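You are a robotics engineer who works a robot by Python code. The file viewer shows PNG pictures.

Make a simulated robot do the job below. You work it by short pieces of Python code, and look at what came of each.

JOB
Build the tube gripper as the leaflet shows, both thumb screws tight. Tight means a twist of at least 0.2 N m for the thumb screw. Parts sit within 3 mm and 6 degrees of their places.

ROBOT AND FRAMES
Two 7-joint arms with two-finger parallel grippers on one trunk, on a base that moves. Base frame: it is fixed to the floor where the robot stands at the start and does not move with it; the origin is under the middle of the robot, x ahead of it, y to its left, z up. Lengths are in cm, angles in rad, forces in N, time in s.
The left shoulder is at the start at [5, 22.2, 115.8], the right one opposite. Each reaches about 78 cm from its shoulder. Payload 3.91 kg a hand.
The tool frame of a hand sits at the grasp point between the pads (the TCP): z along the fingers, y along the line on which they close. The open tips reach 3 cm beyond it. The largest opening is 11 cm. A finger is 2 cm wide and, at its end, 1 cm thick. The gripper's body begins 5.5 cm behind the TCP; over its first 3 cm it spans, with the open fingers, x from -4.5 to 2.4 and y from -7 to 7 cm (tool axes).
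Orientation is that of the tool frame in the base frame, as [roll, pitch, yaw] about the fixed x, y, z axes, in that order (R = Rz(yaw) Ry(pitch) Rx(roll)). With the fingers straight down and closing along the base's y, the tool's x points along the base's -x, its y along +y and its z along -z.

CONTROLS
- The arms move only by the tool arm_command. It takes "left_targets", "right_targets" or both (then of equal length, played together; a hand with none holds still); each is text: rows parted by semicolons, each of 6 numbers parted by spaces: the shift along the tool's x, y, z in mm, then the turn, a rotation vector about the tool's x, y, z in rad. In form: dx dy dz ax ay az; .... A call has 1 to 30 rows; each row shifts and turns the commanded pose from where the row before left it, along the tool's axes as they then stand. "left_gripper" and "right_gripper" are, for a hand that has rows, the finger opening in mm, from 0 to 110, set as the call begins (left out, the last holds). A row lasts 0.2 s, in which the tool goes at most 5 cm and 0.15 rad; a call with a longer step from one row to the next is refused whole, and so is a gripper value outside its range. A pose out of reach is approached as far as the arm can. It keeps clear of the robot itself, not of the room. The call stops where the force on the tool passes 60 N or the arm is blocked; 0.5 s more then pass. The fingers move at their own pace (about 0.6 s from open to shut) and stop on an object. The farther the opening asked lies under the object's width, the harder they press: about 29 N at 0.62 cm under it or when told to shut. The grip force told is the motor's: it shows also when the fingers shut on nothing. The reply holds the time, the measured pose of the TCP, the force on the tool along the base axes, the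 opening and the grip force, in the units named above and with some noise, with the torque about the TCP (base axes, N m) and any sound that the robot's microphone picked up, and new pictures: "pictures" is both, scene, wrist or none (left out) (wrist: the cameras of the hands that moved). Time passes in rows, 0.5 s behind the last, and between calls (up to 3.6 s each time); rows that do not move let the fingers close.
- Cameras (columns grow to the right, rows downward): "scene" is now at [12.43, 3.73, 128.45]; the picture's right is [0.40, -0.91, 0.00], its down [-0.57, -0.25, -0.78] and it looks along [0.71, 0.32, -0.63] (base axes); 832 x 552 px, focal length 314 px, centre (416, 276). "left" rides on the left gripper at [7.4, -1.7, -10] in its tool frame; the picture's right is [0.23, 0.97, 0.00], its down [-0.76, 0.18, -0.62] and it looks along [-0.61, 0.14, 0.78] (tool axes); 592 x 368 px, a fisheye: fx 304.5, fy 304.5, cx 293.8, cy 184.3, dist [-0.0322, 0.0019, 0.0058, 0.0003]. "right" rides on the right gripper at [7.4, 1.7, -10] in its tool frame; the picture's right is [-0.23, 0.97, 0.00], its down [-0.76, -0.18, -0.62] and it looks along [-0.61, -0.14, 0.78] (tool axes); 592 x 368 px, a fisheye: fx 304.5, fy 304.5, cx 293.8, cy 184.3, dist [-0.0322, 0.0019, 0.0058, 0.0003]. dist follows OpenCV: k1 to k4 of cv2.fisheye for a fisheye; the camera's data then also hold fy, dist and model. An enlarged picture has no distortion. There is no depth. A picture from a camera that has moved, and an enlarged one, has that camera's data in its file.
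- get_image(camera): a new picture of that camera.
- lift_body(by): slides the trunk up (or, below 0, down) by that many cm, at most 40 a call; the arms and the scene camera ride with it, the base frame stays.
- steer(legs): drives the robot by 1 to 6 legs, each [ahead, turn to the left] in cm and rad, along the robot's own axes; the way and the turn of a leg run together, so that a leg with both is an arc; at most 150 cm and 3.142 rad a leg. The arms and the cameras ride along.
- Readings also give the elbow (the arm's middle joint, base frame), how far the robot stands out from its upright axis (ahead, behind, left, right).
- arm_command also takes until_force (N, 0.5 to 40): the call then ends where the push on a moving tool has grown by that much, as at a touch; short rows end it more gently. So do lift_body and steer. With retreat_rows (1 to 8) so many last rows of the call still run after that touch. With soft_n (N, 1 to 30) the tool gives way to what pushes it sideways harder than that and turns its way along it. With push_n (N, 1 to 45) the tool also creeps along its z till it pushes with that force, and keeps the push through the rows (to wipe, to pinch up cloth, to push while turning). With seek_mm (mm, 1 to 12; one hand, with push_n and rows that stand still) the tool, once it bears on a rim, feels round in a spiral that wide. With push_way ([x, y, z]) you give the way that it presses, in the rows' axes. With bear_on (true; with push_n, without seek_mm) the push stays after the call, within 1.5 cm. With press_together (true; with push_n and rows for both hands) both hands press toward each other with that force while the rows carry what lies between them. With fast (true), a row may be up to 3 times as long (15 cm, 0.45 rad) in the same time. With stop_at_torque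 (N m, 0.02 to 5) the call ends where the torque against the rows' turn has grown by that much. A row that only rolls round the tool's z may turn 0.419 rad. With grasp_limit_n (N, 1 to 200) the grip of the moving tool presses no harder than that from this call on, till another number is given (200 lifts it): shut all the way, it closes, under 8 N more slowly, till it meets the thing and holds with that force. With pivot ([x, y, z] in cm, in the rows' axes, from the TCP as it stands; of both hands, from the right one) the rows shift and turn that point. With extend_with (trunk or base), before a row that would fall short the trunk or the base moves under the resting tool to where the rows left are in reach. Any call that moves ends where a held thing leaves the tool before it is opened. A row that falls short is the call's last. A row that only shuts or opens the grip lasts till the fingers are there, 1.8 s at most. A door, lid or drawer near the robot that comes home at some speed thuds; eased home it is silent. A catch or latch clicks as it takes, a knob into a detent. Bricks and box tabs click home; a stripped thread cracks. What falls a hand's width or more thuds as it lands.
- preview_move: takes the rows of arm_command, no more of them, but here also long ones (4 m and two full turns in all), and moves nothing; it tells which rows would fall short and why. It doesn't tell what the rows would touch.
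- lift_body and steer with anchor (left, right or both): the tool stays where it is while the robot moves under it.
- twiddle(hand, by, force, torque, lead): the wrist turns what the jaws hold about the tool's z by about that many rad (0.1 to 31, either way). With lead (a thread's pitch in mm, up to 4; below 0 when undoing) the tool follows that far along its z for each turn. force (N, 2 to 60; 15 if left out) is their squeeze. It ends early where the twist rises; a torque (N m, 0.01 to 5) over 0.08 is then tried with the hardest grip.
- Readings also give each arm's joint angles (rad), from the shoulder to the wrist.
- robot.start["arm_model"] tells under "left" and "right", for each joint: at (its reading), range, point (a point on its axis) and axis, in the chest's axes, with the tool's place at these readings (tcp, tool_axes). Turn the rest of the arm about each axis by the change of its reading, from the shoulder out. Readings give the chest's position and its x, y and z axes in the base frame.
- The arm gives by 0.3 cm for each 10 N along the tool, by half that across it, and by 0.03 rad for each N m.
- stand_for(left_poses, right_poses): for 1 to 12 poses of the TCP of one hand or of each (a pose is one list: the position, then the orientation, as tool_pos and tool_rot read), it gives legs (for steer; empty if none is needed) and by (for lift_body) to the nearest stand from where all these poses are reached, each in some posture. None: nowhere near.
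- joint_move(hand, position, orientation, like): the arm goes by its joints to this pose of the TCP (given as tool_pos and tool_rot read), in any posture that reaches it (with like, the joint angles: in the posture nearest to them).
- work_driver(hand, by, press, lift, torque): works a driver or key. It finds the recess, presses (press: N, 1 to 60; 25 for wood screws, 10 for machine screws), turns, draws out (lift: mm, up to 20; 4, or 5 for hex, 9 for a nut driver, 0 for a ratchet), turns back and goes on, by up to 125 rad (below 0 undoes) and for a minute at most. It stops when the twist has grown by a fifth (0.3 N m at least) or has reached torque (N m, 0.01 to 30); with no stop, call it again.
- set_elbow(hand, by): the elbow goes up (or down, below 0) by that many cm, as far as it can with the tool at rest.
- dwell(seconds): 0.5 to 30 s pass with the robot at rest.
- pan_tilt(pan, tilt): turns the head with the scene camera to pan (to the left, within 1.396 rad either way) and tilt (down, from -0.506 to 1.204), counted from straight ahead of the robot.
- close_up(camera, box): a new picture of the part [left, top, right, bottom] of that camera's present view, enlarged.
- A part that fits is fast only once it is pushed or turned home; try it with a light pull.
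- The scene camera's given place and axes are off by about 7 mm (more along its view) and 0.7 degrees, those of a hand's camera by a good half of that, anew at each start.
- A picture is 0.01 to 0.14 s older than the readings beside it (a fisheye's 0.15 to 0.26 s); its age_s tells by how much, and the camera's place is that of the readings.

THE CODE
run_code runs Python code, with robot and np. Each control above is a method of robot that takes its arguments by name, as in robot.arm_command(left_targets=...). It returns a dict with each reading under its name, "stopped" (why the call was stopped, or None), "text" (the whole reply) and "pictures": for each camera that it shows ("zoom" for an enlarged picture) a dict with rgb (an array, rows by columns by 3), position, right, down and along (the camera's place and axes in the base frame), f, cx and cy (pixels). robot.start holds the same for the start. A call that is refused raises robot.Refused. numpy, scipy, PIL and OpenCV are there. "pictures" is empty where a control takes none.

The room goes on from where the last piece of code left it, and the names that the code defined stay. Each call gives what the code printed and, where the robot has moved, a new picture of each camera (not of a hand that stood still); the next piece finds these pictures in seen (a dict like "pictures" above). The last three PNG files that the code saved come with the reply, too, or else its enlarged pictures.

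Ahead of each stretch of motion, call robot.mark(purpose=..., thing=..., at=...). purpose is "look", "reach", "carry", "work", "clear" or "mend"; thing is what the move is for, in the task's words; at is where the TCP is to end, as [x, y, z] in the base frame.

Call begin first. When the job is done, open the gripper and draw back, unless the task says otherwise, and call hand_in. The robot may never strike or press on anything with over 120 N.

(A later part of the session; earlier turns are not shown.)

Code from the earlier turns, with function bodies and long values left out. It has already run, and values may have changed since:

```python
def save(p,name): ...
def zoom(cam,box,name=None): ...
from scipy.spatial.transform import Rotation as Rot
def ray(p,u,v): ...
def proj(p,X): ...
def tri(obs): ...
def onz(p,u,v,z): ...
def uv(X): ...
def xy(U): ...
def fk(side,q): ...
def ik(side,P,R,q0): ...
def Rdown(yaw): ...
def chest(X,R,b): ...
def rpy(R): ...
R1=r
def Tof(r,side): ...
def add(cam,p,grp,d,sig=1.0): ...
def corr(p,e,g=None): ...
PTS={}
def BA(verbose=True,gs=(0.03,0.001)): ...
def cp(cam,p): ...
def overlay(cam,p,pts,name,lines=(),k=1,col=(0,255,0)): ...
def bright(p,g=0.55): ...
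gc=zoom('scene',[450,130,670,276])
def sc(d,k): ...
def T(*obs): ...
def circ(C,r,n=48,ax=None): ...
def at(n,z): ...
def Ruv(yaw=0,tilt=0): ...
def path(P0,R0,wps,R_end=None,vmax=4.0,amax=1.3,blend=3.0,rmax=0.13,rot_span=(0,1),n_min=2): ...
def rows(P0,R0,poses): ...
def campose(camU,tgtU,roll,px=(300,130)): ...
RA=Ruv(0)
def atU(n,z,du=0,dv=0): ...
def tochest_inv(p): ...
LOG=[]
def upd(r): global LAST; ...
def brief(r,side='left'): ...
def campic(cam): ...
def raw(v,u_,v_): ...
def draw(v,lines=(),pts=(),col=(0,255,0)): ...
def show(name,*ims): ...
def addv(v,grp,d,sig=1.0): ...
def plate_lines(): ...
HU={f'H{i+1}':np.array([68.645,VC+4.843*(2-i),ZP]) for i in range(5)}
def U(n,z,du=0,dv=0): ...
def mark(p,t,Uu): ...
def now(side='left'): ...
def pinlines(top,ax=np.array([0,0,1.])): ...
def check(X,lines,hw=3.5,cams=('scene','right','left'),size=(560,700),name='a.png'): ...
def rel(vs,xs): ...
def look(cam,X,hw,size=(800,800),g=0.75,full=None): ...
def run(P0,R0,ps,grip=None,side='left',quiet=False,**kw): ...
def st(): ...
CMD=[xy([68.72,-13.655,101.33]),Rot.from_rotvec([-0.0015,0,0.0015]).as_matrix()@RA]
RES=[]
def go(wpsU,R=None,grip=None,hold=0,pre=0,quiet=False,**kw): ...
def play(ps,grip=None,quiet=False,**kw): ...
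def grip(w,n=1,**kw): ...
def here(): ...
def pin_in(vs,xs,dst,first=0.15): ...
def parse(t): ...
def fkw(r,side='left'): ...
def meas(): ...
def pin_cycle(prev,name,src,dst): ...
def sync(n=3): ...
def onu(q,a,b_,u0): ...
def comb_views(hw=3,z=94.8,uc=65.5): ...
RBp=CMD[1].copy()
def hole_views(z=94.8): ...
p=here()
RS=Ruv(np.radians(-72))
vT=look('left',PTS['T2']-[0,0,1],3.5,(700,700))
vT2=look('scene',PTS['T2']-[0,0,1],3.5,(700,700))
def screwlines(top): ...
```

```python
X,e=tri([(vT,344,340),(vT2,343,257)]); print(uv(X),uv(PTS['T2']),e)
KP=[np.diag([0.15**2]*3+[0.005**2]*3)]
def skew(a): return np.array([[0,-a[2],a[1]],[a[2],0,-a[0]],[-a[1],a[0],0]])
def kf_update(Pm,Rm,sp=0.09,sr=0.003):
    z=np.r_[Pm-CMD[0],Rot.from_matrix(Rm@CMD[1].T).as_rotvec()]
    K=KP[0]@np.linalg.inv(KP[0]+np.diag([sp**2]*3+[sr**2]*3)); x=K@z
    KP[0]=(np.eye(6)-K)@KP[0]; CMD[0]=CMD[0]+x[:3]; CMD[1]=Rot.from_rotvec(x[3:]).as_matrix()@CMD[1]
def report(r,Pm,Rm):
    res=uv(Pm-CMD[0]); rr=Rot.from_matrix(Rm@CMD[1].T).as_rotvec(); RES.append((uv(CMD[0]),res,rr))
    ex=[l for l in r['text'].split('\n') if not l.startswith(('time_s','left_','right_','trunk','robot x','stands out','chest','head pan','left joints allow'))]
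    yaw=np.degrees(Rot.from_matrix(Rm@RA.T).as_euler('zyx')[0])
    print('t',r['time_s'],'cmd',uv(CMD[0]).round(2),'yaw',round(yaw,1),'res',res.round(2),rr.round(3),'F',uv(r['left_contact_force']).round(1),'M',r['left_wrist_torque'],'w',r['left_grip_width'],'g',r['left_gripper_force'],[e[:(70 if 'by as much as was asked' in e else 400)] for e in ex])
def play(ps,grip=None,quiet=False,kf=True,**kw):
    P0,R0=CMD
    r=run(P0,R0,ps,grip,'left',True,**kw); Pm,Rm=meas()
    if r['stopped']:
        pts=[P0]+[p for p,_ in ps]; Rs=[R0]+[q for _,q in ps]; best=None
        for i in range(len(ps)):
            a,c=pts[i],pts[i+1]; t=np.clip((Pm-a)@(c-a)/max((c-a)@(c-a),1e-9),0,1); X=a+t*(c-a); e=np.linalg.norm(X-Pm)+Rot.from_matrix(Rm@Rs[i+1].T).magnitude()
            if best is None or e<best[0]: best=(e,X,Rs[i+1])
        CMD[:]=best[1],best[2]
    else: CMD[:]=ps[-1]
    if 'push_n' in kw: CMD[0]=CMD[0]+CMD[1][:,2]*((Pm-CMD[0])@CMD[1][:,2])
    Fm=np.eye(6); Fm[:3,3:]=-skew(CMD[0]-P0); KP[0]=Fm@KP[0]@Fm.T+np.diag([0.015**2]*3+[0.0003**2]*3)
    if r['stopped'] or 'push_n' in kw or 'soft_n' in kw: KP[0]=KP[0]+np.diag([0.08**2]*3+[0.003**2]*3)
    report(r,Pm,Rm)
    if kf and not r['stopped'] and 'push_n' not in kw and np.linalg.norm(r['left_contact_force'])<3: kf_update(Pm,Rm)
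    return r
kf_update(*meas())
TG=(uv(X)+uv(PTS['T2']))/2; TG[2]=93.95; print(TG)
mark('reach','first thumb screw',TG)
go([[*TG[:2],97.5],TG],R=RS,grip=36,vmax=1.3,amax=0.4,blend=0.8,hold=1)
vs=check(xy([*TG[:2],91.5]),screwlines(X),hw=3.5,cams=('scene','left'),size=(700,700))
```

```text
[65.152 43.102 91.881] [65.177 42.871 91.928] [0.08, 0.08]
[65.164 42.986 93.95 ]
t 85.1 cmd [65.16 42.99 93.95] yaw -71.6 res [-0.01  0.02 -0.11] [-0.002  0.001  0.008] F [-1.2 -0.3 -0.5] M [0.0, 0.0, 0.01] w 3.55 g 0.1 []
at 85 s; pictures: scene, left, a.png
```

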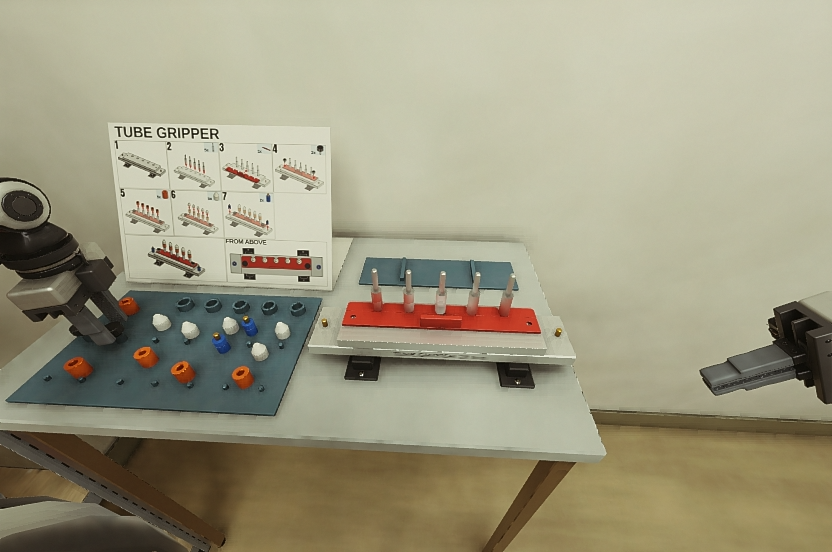

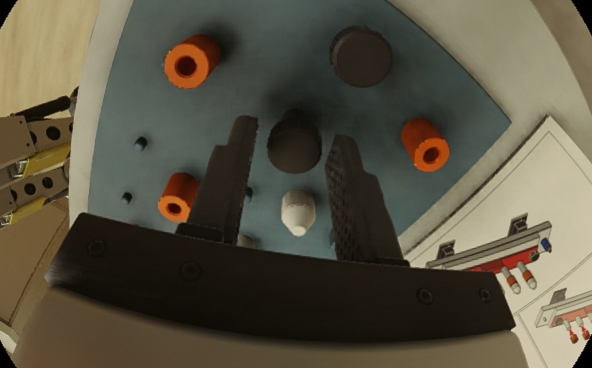

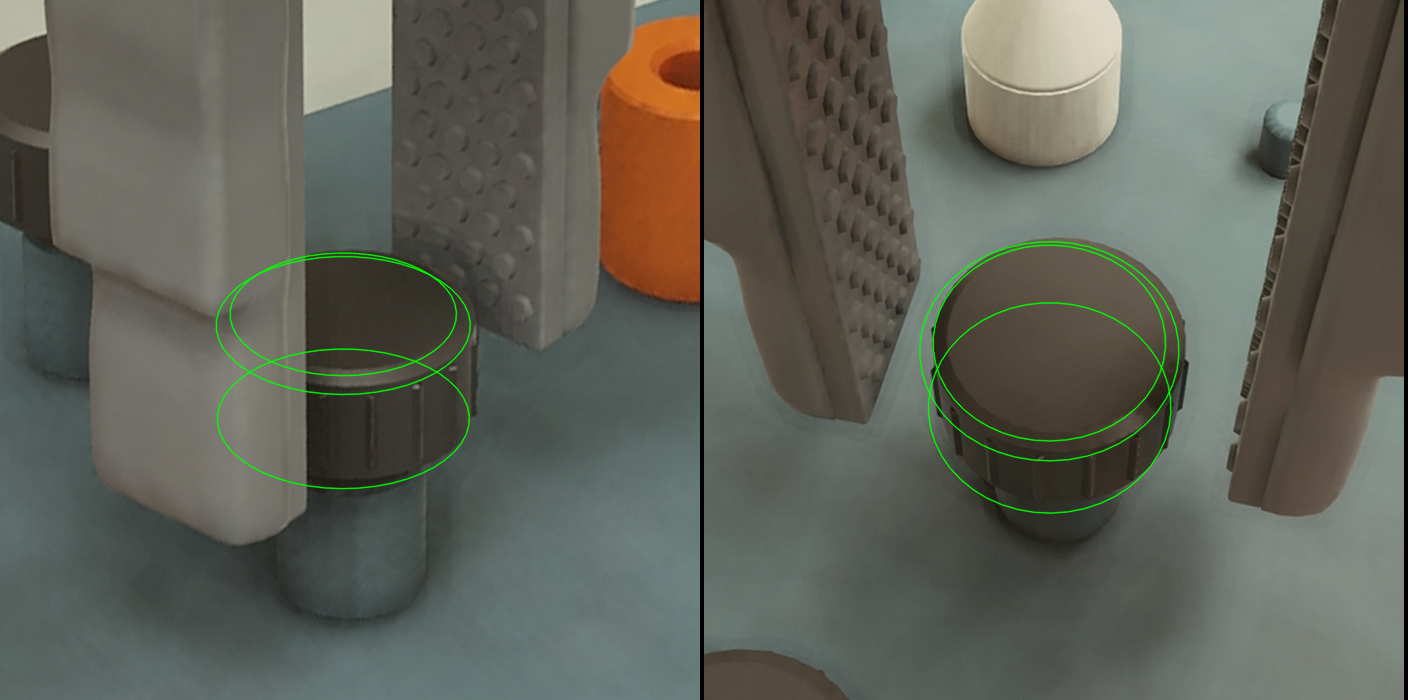

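```python
grip(0); G=here(); assert 2.3<LAST['left_grip_width']<2.7
mark('carry','first thumb screw into the right hole',U('sR',98.6))
s_=U('sR',100.5)
go([[G[0],G[1],100],[62.8,15,102],[62.8,-22.4,102],[s_[0],s_[1],101.7],s_],R=RS,blend=[3,6,2.2,0.8],vmax=4.2,amax=0.5,hold=1)
vs=check(xy(U('sR',95.6)),[circ(xy(U('sR',94.8)),0.41)],hw=2.5)
```

```text
t 85.7 cmd [65.16 42.99 93.9 ] yaw -71.6 res [-0.03  0.03 -0.1 ] [ 0.001 -0.005  0.004] F [-0.2 -0.3 -0.3] M [0.0, 0.0, 0.03] w 2.35 g 29.2 []
t 91.2 cmd [ 66.86 -22.02 100.5 ] yaw -72.1 res [0.02 0.01 0.09] [-0.004 -0.002 -0.002] F [-0.  -0.9 -0.1] M [0.02, 0.0, 0.02] w 2.35 g 28.8 []
at 91 s; pictures: scene, left, a.png
```

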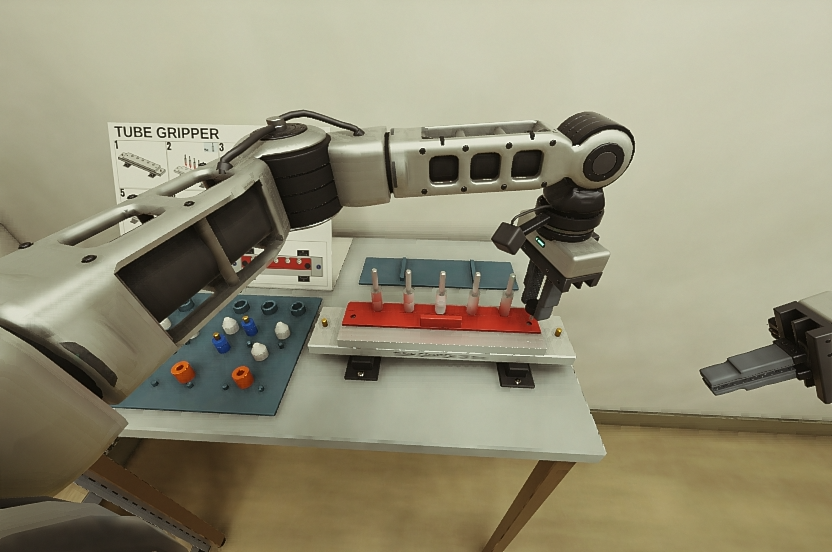

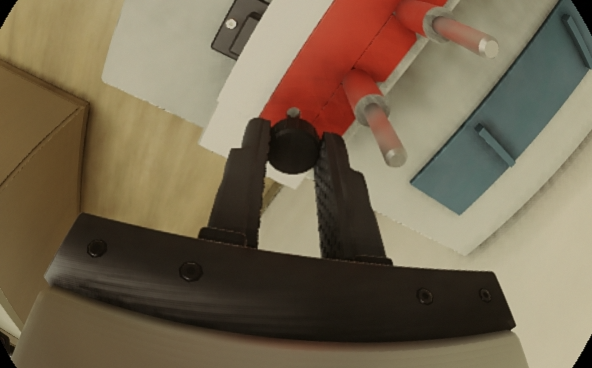

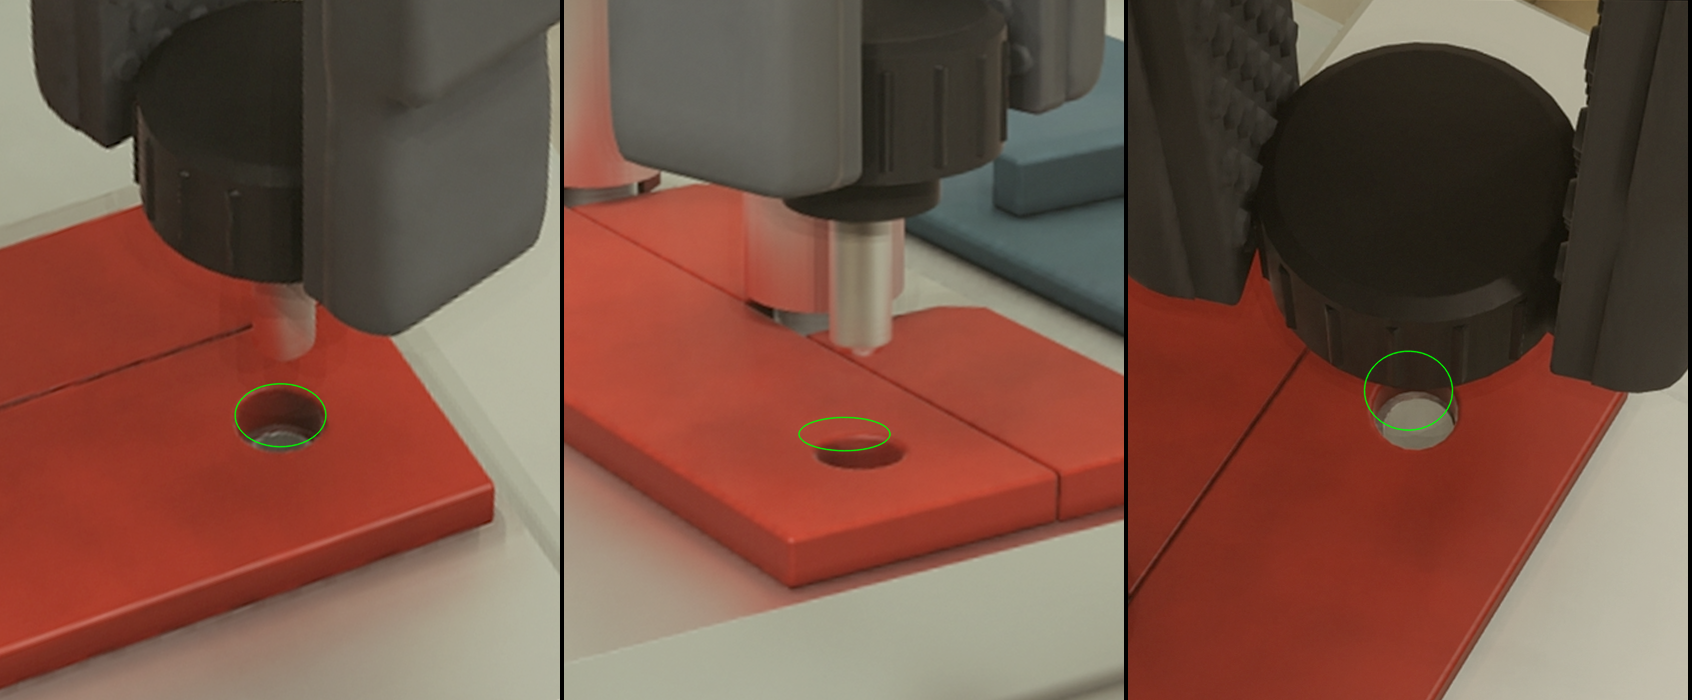

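```python
d=rel(vs,[(284,281),(861,859),None]); print(d)
p=here(); t=p[:2]-d
go([[*t,p[2]-0.5],[*t,98.1]],R=RS,vmax=0.3,amax=0.2,blend=0.1,until_force=3)
vs=check(xy(U('sR',95.6)),[circ(xy(U('sR',94.8)),0.41)],hw=2.5)
print(LAST['left_joint angles'])
```

```text
[ 0.002 -0.03 ]
t 93.7 cmd [ 66.86 -21.98  98.75] yaw -72.1 res [-0.    0.03  0.  ] [-0.004 -0.002 -0.001] F [1.3 0.2 0. ] M [-0.04, 0.01, 0.02] w 2.35 g 29.0 ['stopped in row 10 (left hand): the force on the tool changed by as muc']
[1.559, 0.199, -1.529, 1.353, 1.55, -1.602, 0.258]
at 94 s; pictures: scene, left, a.png
```

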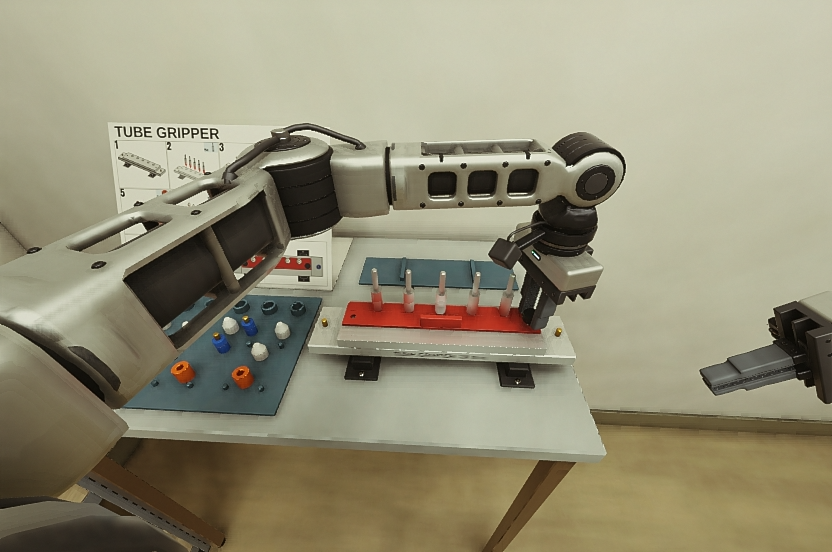

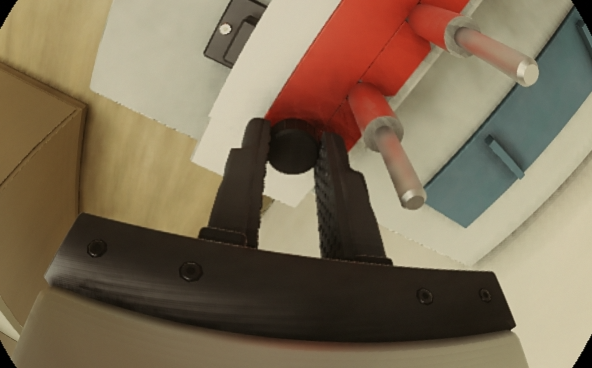

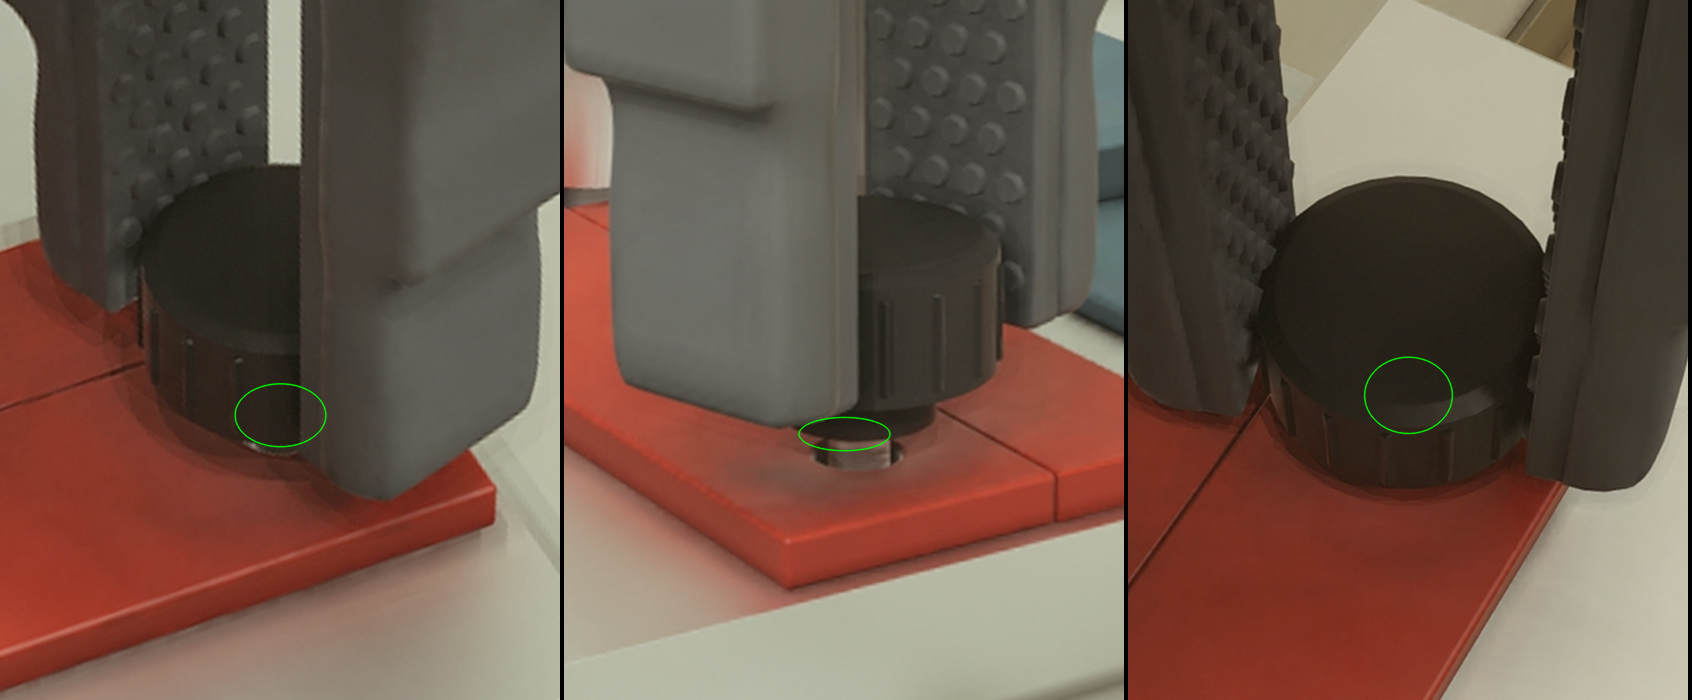

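```python
P,R=Tof(R1,'right'); q=cp('scene',gc)
def ontool(q,P,R,a,b_,ax,val):
    o,d=ray(q,a,b_); o=R.T@(o-P); d=R.T@d; return o+d*(val-o[ax])/d[ax]
for n,(a,b_,x) in {'tip inner':(114,494,1.0),'thin outer':(66,470,0.8),'step outer':(57,333,0.8),'thick top outer':(79,80,0.8),'block bottom outer':(75,75,1.1),'block bottom inner':(150,82,1.1),'rail bottom L':(165,28,2.4),'rail bottom R':(1020,128,2.4),'R step':(946,494,0.9),'R block outer':(1103,213,1.1),'R block inner':(1000,205,1.1)}.items():
    print(n,ontool(q,P,R,a/1.4,b_/1.4,0,x))
```

```text
tip inner [1.    5.555 2.973]
thin outer [0.8   6.555 2.8  ]
step outer [0.8   6.989 0.168]
thick top outer [ 0.8    7.043 -4.147]
block bottom outer [ 1.1    7.036 -4.305]
block bottom inner [ 1.1    5.818 -4.347]
rail bottom L [ 2.4    5.403 -5.507]
rail bottom R [ 2.4   -5.559 -5.533]
R step [ 0.9   -7.011  0.123]
R block outer [ 1.1   -7.174 -4.259]
R block inner [ 1.1   -5.994 -4.188]
at 94 s; pictures: none, as the robot has not moved
```

```python
def tw(**kw):
    r=upd(robot.twiddle(hand='left',**kw)); LOG.append(r['text']); Pm,Rm=meas()
    yaw=Rot.from_matrix(Rm@RA.T).as_euler('zyx')[0]
    y0=Rot.from_matrix(CMD[1]@RA.T).as_euler('zyx')[0]
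    CMD[1]=Rot.from_euler('z',yaw-y0).as_matrix()@CMD[1]; CMD[0]=np.r_[CMD[0][:2],Pm[2]]
    KP[0]=KP[0]+np.diag([0.08**2]*3+[0.003**2]*3); report(r,Pm,Rm); return r
mark('work','first thumb screw',U('sR',98.35))
r=tw(by=6.28,force=15,torque=0.3,lead=1.0); print(r['text'])
vs=check(xy(U('sR',95.6)),[circ(xy(U('sR',94.8)),0.41)],hw=2.5)
```

```text
t 119.5 cmd [ 66.86 -21.98  98.81] yaw -71.7 res [-0.06 -0.    0.  ] [ 0.003 -0.005 -0.   ] F [-0.4 -0.  -0.2] M [-0.01, -0.02, 0.0] w 3.74 g 0.1 ['fingers rolled: 6.283', 'strokes: 4']
time_s: 119.5
left_tool_pos: [69.2, -12.86, 98.83]
left_tool_rot: [3.135, 0.0, 2.024]
left_contact_force: [-0.4, -0.1, -0.2]
left_mean force: [-0.06, -0.07, 0.01]
left_wrist_torque: [-0.01, -0.02, 0.0]
left_grip_width: 3.74
left_gripper_force: 0.1
left_joint angles: [1.304, 0.134, -1.15, 1.349, 1.208, -1.873, 0.213]
left_elbow: [60.81, 13.66, 109.78]
right_tool_pos: [61.52, -33.91, 98.8]
right_tool_rot: [2.22, -0.127, -3.062]
right_contact_force: [0.8, 0.4, -0.4]
right_mean force: [-0.16, 0.04, -0.23]
right_wrist_torque: [-0.01, 0.0, 0.01]
right_grip_width: 0.62
right_gripper_force: 0.0
right_joint angles: [1.161, 0.883, -1.138, 1.307, -0.918, 1.623, -2.979]
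right_elbow: [35.29, -50.99, 109.49]
trunk travel left (down, up): [-41.2, 7.1]
robot x, y, heading: [22.2, -2.78, -0.226]
stands out: [56.6, 29.3, 31.3, 50.8]
chest position: [22.16, -2.42, 117.01]
chest axes: [[0.974, -0.2264, 0.0], [0.2264, 0.974, 0.0], [0.0, 0.0, 1.0]]
head pan, tilt: [0.417, 0.677]
fingers rolled: 6.283
strokes: 4
at 120 s; pictures: scene, left, a.png
```

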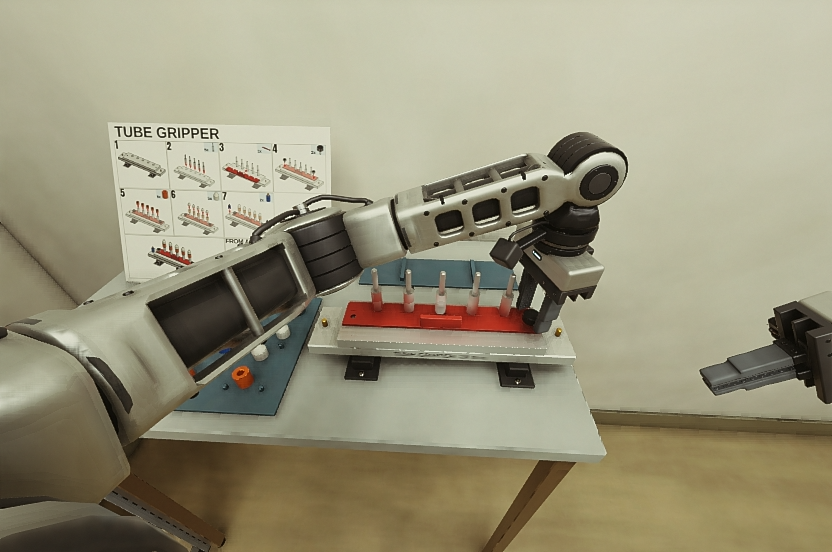

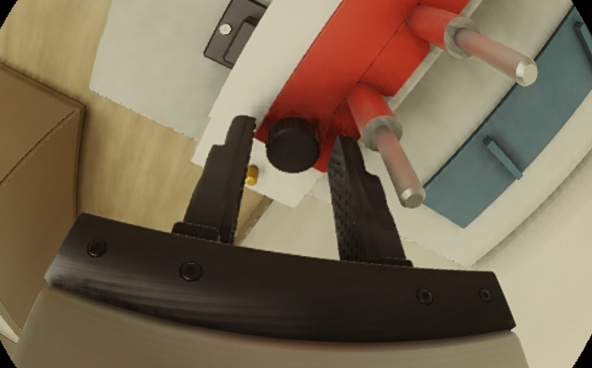

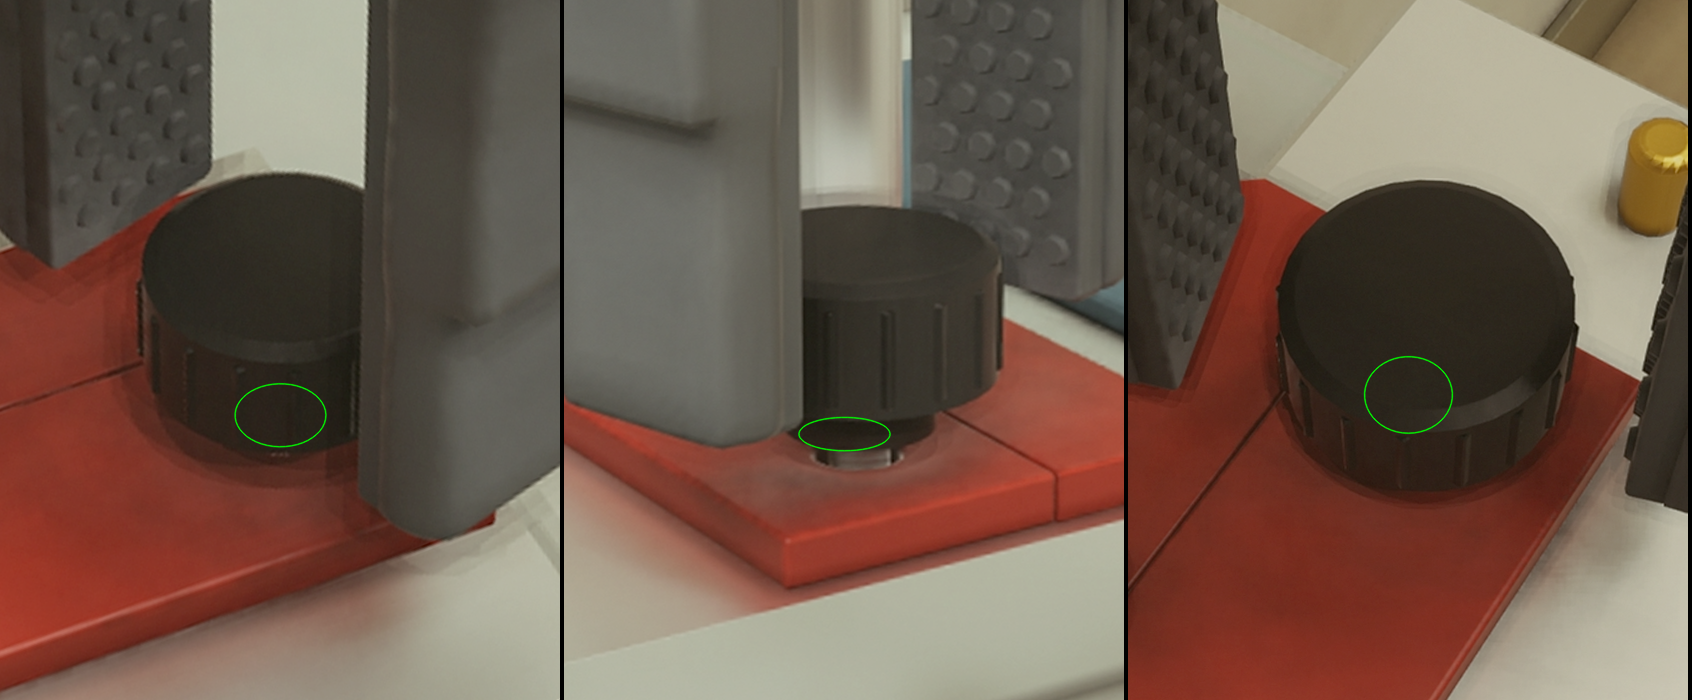

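```python
r=tw(by=25,force=15,torque=0.32,lead=1.0); print(r['left_joint angles'],r['left_elbow'])
vs=check(xy(U('sR',95.6)),[circ(xy(U('sR',94.8)),0.41)],hw=2.5)
hv=hole_views()
```

```text
t 187.2 cmd [ 66.86 -21.98  98.75] yaw 115.9 res [ 0.13 -0.29  0.  ] [-0.018 -0.001  0.   ] F [ 0.6 -0.5  0.2] M [0.04, -0.01, -0.02] w 5.75 g 0.1 ['fingers rolled: 18.518', 'strokes: 8']
[1.412, 0.173, -1.309, 1.342, 1.365, -1.742, -2.77] [61.44, 14.49, 112.83]
at 187 s; pictures: scene, left, a.png, b.png
```

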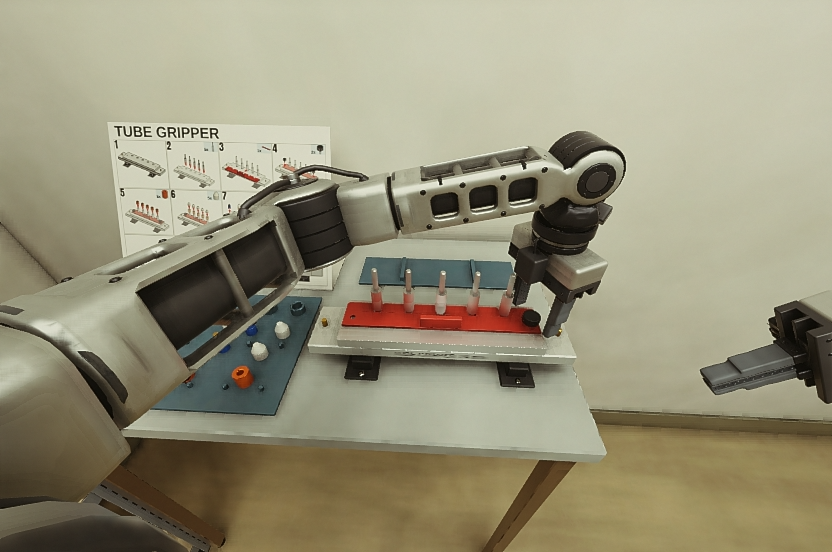

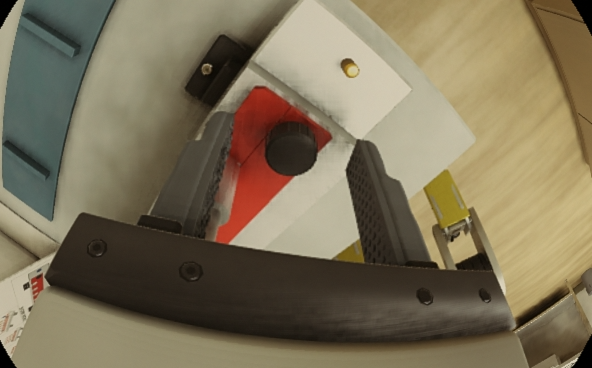

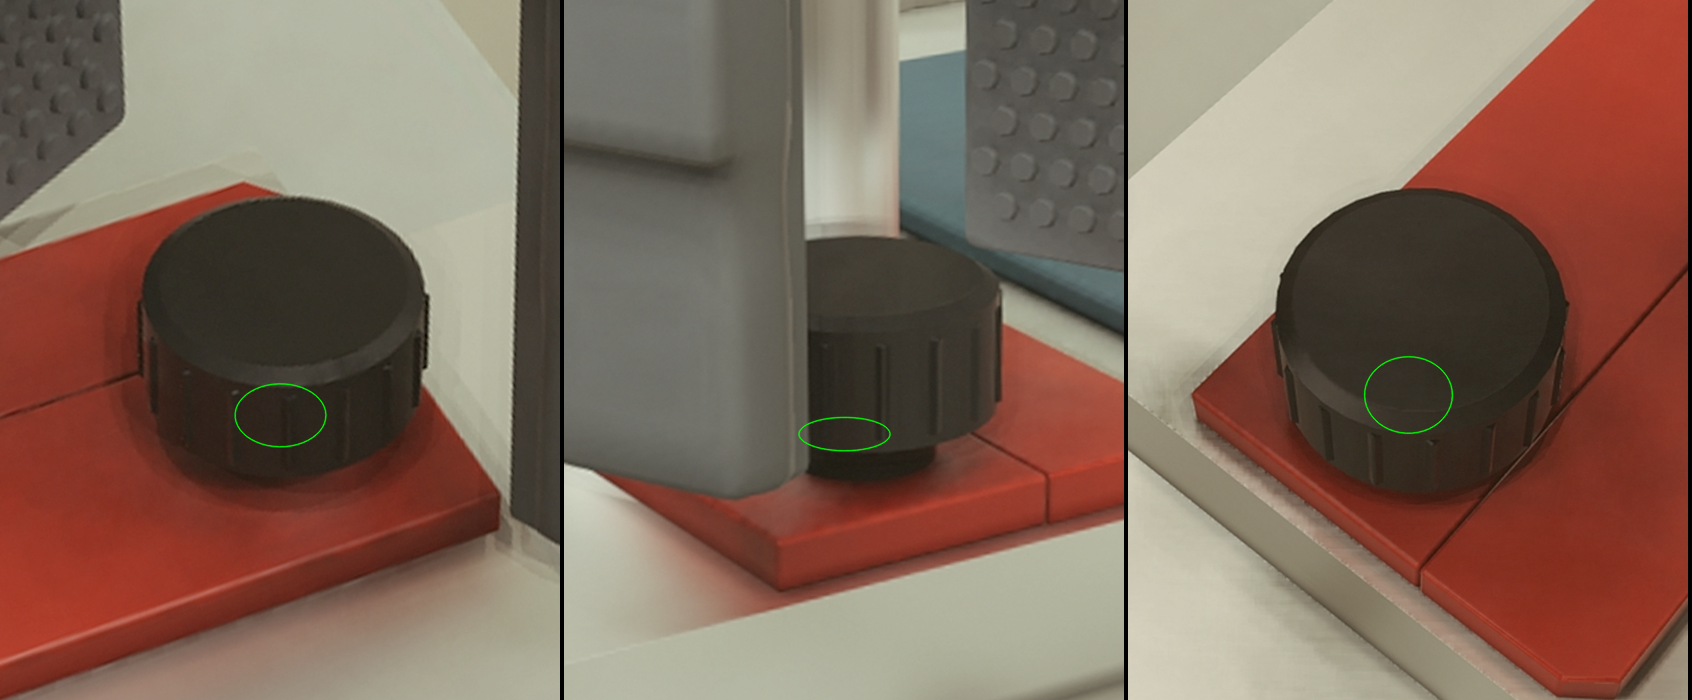

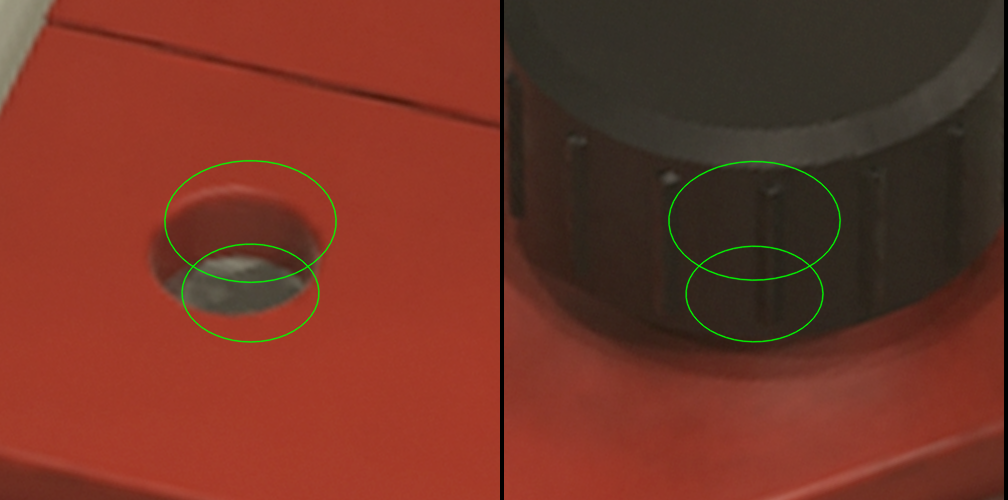

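```python
print(r['text']); print({k:v for k,v in r.items() if k not in ('text','pictures') and not k.startswith(('left','right'))})
vs=check(xy(U('H5',99)),[circ(xy(U('H5',98.83)),0.8),circ(xy(U('H5',102.6)),0.28)],hw=5)
```

```text
time_s: 187.2
left_tool_pos: [69.32, -13.18, 98.82]
left_tool_rot: [3.132, -0.016, -0.984]
left_contact_force: [0.7, -0.4, 0.2]
left_mean force: [-0.11, -0.09, 0.05]
left_wrist_torque: [0.04, -0.01, -0.02]
left_grip_width: 5.75
left_gripper_force: 0.1
left_joint angles: [1.412, 0.173, -1.309, 1.342, 1.365, -1.742, -2.77]
left_elbow: [61.44, 14.49, 112.83]
right_tool_pos: [61.52, -33.91, 98.8]
right_tool_rot: [2.22, -0.127, -3.062]
right_contact_force: [-0.5, 0.6, 0.1]
right_mean force: [0.25, -0.11, -0.14]
right_wrist_torque: [0.01, 0.0, 0.0]
right_grip_width: 0.62
right_gripper_force: 0.0
right_joint angles: [1.162, 0.885, -1.138, 1.307, -0.918, 1.623, -2.978]
right_elbow: [35.54, -51.0, 109.31]
trunk travel left (down, up): [-41.3, 7.0]
robot x, y, heading: [22.2, -2.78, -0.226]
stands out: [57.4, 29.3, 32.1, 50.8]
chest position: [22.21, -2.48, 116.83]
chest axes: [[0.974, -0.2264, 0.0], [0.2264, 0.974, 0.0], [0.0, 0.0, 1.0]]
head pan, tilt: [0.417, 0.677]
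fingers rolled: 18.518
strokes: 8
{'stopped': None, 'time_s': 187.2, 'trunk travel left (down, up)': [-41.3, 7.0], 'robot x, y, heading': [22.2, -2.78, -0.226], 'stands out': [57.4, 29.3, 32.1, 50.8], 'chest position': [22.21, -2.48, 116.83], 'chest axes': [[0.974, -0.2264, 0.0], [0.2264, 0.974, 0.0], [0.0, 0.0, 1.0]], 'head pan, tilt': [0.417, 0.677], 'fingers rolled': 18.518, 'strokes': 8}
at 187 s; pictures: a.png
```

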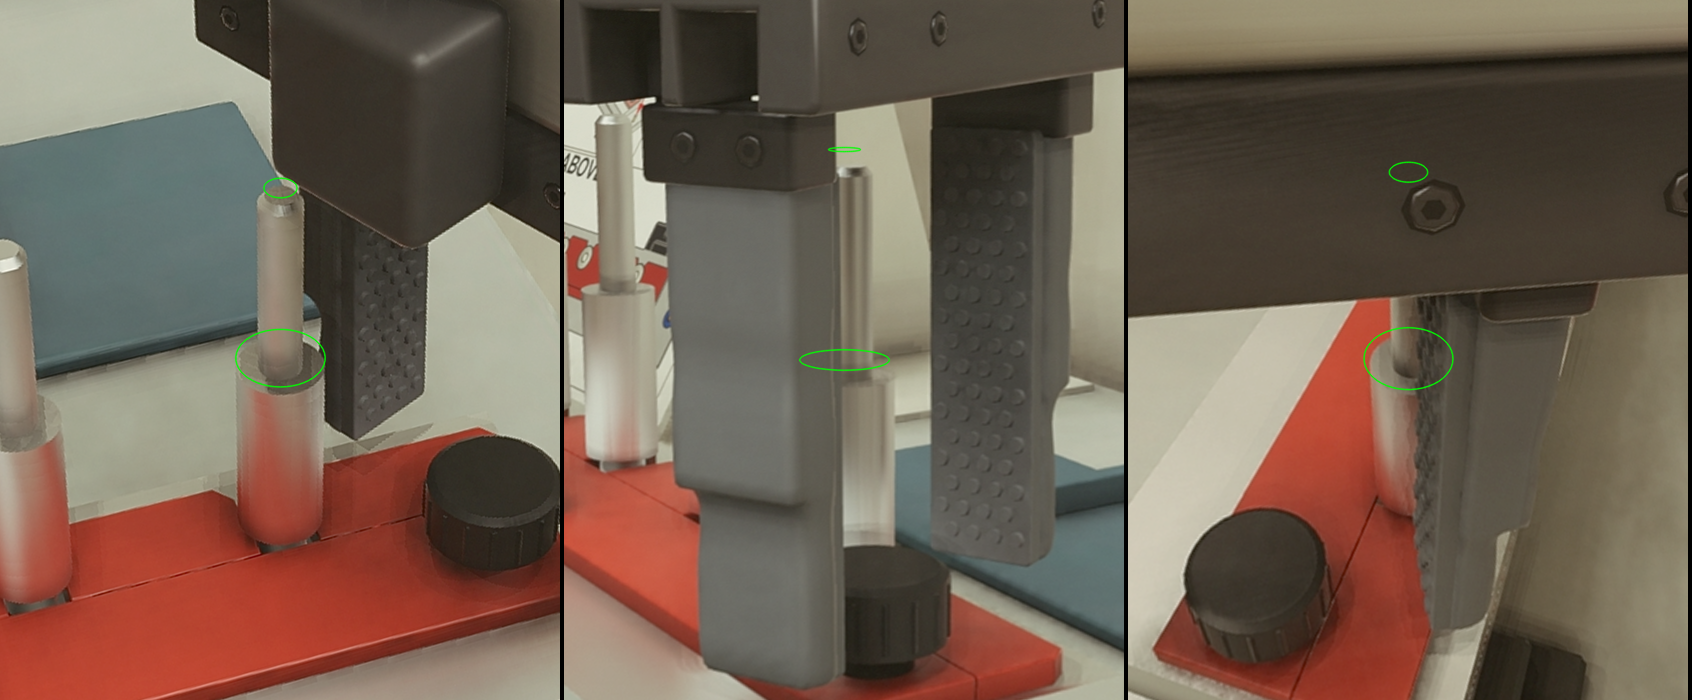

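```python
Pm,Rm=meas(); CMD[:]=Pm,Rm; KP[0]=np.diag([0.08**2]*3+[0.004**2]*3)
y0=np.radians(115.9)+0.1
mark('work','first thumb screw (try its tightness)',U('sR',98.4))
go([U('sR',98.45)],R=Ruv(y0-0.06),grip=30,pre=1,vmax=0.3,amax=0.2)
grip(0)
def twist(ang,tq,step=0.03,hold=0,lead=0.1):
    n=int(np.ceil(abs(ang)/step)); P0,R0=CMD
    ps=[(P0+R0[:,2]*lead*ang*i/n/(2*np.pi),R0@Rot.from_euler('z',ang*i/n).as_matrix()) for i in range(1,n+1)]
    return play(ps+[ps[-1]]*hold,stop_at_torque=tq,kf=False)
print(LAST['left_joint angles'])
r=twist(0.22,0.28); print(r['text'])
```

```text
t 188.7 cmd [ 66.86 -22.02  98.45] yaw 117.8 res [ 0.08 -0.03  0.06] [ 0.001  0.002 -0.006] F [-0.5 -0.5  0.1] M [-0.01, 0.04, 0.0] w 2.98 g 0.1 []
t 189.3 cmd [ 66.9  -22.03  98.48] yaw 117.8 res [ 0.   -0.04  0.04] [-0.     0.002 -0.003] F [-1.5  0.7 -0.3] M [-0.02, 0.05, -0.02] w 2.34 g 29.0 []
[1.41, 0.171, -1.314, 1.339, 1.363, -1.754, -2.737]
t 191.2 cmd [ 66.9  -22.04  98.49] yaw 105.6 res [-0.08 -0.02  0.07] [-0.002 -0.001  0.005] F [-2.5 -2.4  0.1] M [0.01, 0.03, 0.1] w 2.34 g 28.8 []
time_s: 191.2
left_tool_pos: [69.2, -12.94, 98.48]
left_tool_rot: [3.141, -0.001, -1.163]
left_contact_force: [-2.2, -2.7, 0.1]
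left_wrist_torque: [0.01, 0.03, 0.1]
left_grip_width: 2.34
left_gripper_force: 28.8
left_joint angles: [1.426, 0.176, -1.347, 1.342, 1.388, -1.728, -2.943]
left_elbow: [61.56, 14.71, 113.14]
right_tool_pos: [61.5, -33.94, 98.78]
right_tool_rot: [2.22, -0.127, -3.062]
right_contact_force: [-0.2, 0.9, 0.0]
right_wrist_torque: [0.03, 0.01, -0.01]
right_grip_width: 0.62
right_gripper_force: 0.1
right_joint angles: [1.157, 0.883, -1.14, 1.306, -0.92, 1.621, -2.983]
right_elbow: [35.31, -50.92, 109.59]
left joints allow a turn about the tool's z of: [0.0, -5.934]
trunk travel left (down, up): [-41.3, 7.0]
robot x, y, heading: [22.2, -2.78, -0.226]
stands out: [56.5, 29.3, 32.1, 50.8]
chest position: [22.07, -2.54, 117.23]
chest axes: [[0.974, -0.2265, 0.0001], [0.2265, 0.974, 0.0004], [-0.0002, -0.0003, 1.0]]
head pan, tilt: [0.417, 0.677]
at 191 s; pictures: scene, left
```

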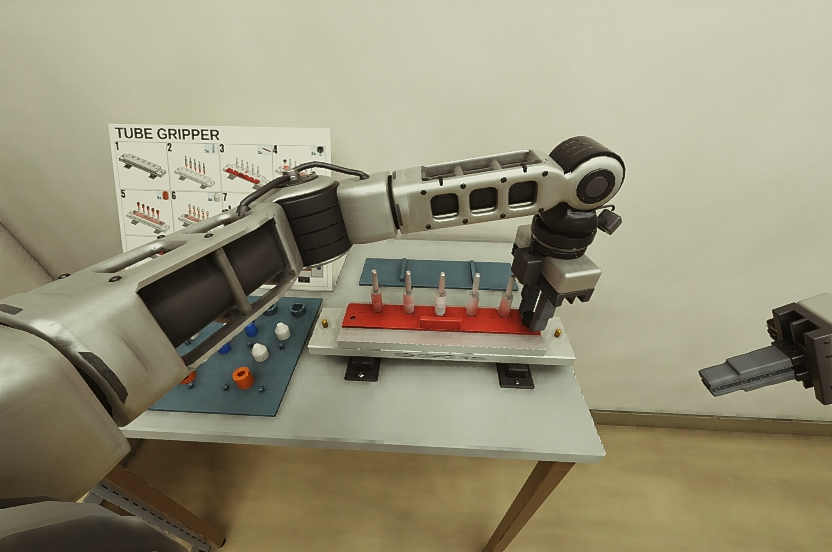

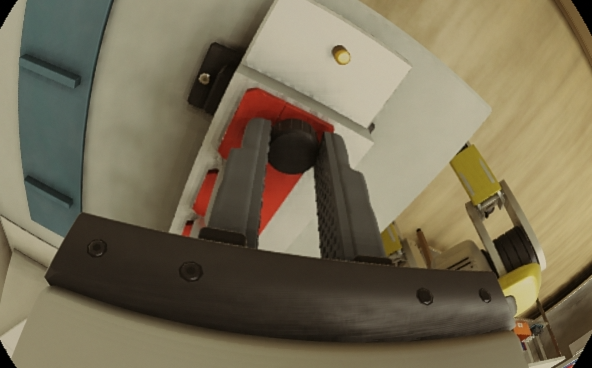

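```python
def swing_back(name,dyaw,z_up,z_end,w=30):
    """open, rise clear of the head, turn back by dyaw (counter-clockwise), come down again"""
    P0,R0=CMD; y0=Rot.from_matrix(R0@RA.T).as_euler('zyx')[0]; p=uv(P0); t=U(name,z_end)
    n=int(np.ceil(dyaw/0.36))+2; wts=np.array([min(i+0.6,n-i-0.4,2) for i in range(n)]); f=np.cumsum(wts)/wts.sum()
    ps=[(P0,R0),(xy([p[0],p[1],p[2]+0.4*(z_up-p[2])]),R0),(xy([t[0],t[1],z_up]),Ruv(y0))]
    ps+=[(xy([t[0],t[1],z_up]),Ruv(y0+dyaw*fi)) for fi in f]
    ps+=[(xy([t[0],t[1],z_up+(z_end-z_up)*k_]),Ruv(y0+dyaw)) for k_ in (0.35,0.75,1)]
    return play(ps,w)
mark('work','first thumb screw',U('sR',98.45))
swing_back('sR',np.radians(172),99.9,98.4)
grip(0)
r=twist(1.3,0.3,step=0.06); print(r['text'].split('head pan')[1])
vs=check(xy(U('sR',95.6)),[circ(xy(U('sR',94.8)),0.41)],hw=2.5)
hv=hole_views()
```

```text
t 195.2 cmd [ 66.86 -22.02  98.4 ] yaw -82.4 res [ 0.09  0.07 -0.12] [ 0.004 -0.003  0.006] F [-0.6 -0.3  0.7] M [-0.01, 0.0, 0.02] w 3.03 g 0.0 []
t 195.8 cmd [ 66.88 -22.    98.37] yaw -82.7 res [-0.15  0.01 -0.04] [ 0.002  0.003 -0.   ] F [-3.9  0.3  0.2] M [0.0, 0.09, -0.02] w 2.39 g 29.3 []
t 202.1 cmd [ 66.88 -22.    98.35] yaw -156.7 res [-0.04  0.04 -0.04] [-0.002 -0.001  0.007] F [ 2.6 -4.3  0.2] M [0.01, 0.01, 0.26] w 2.35 g 29.1 []
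, tilt: [0.417, 0.677]
at 202 s; pictures: scene, left, a.png, b.png
```

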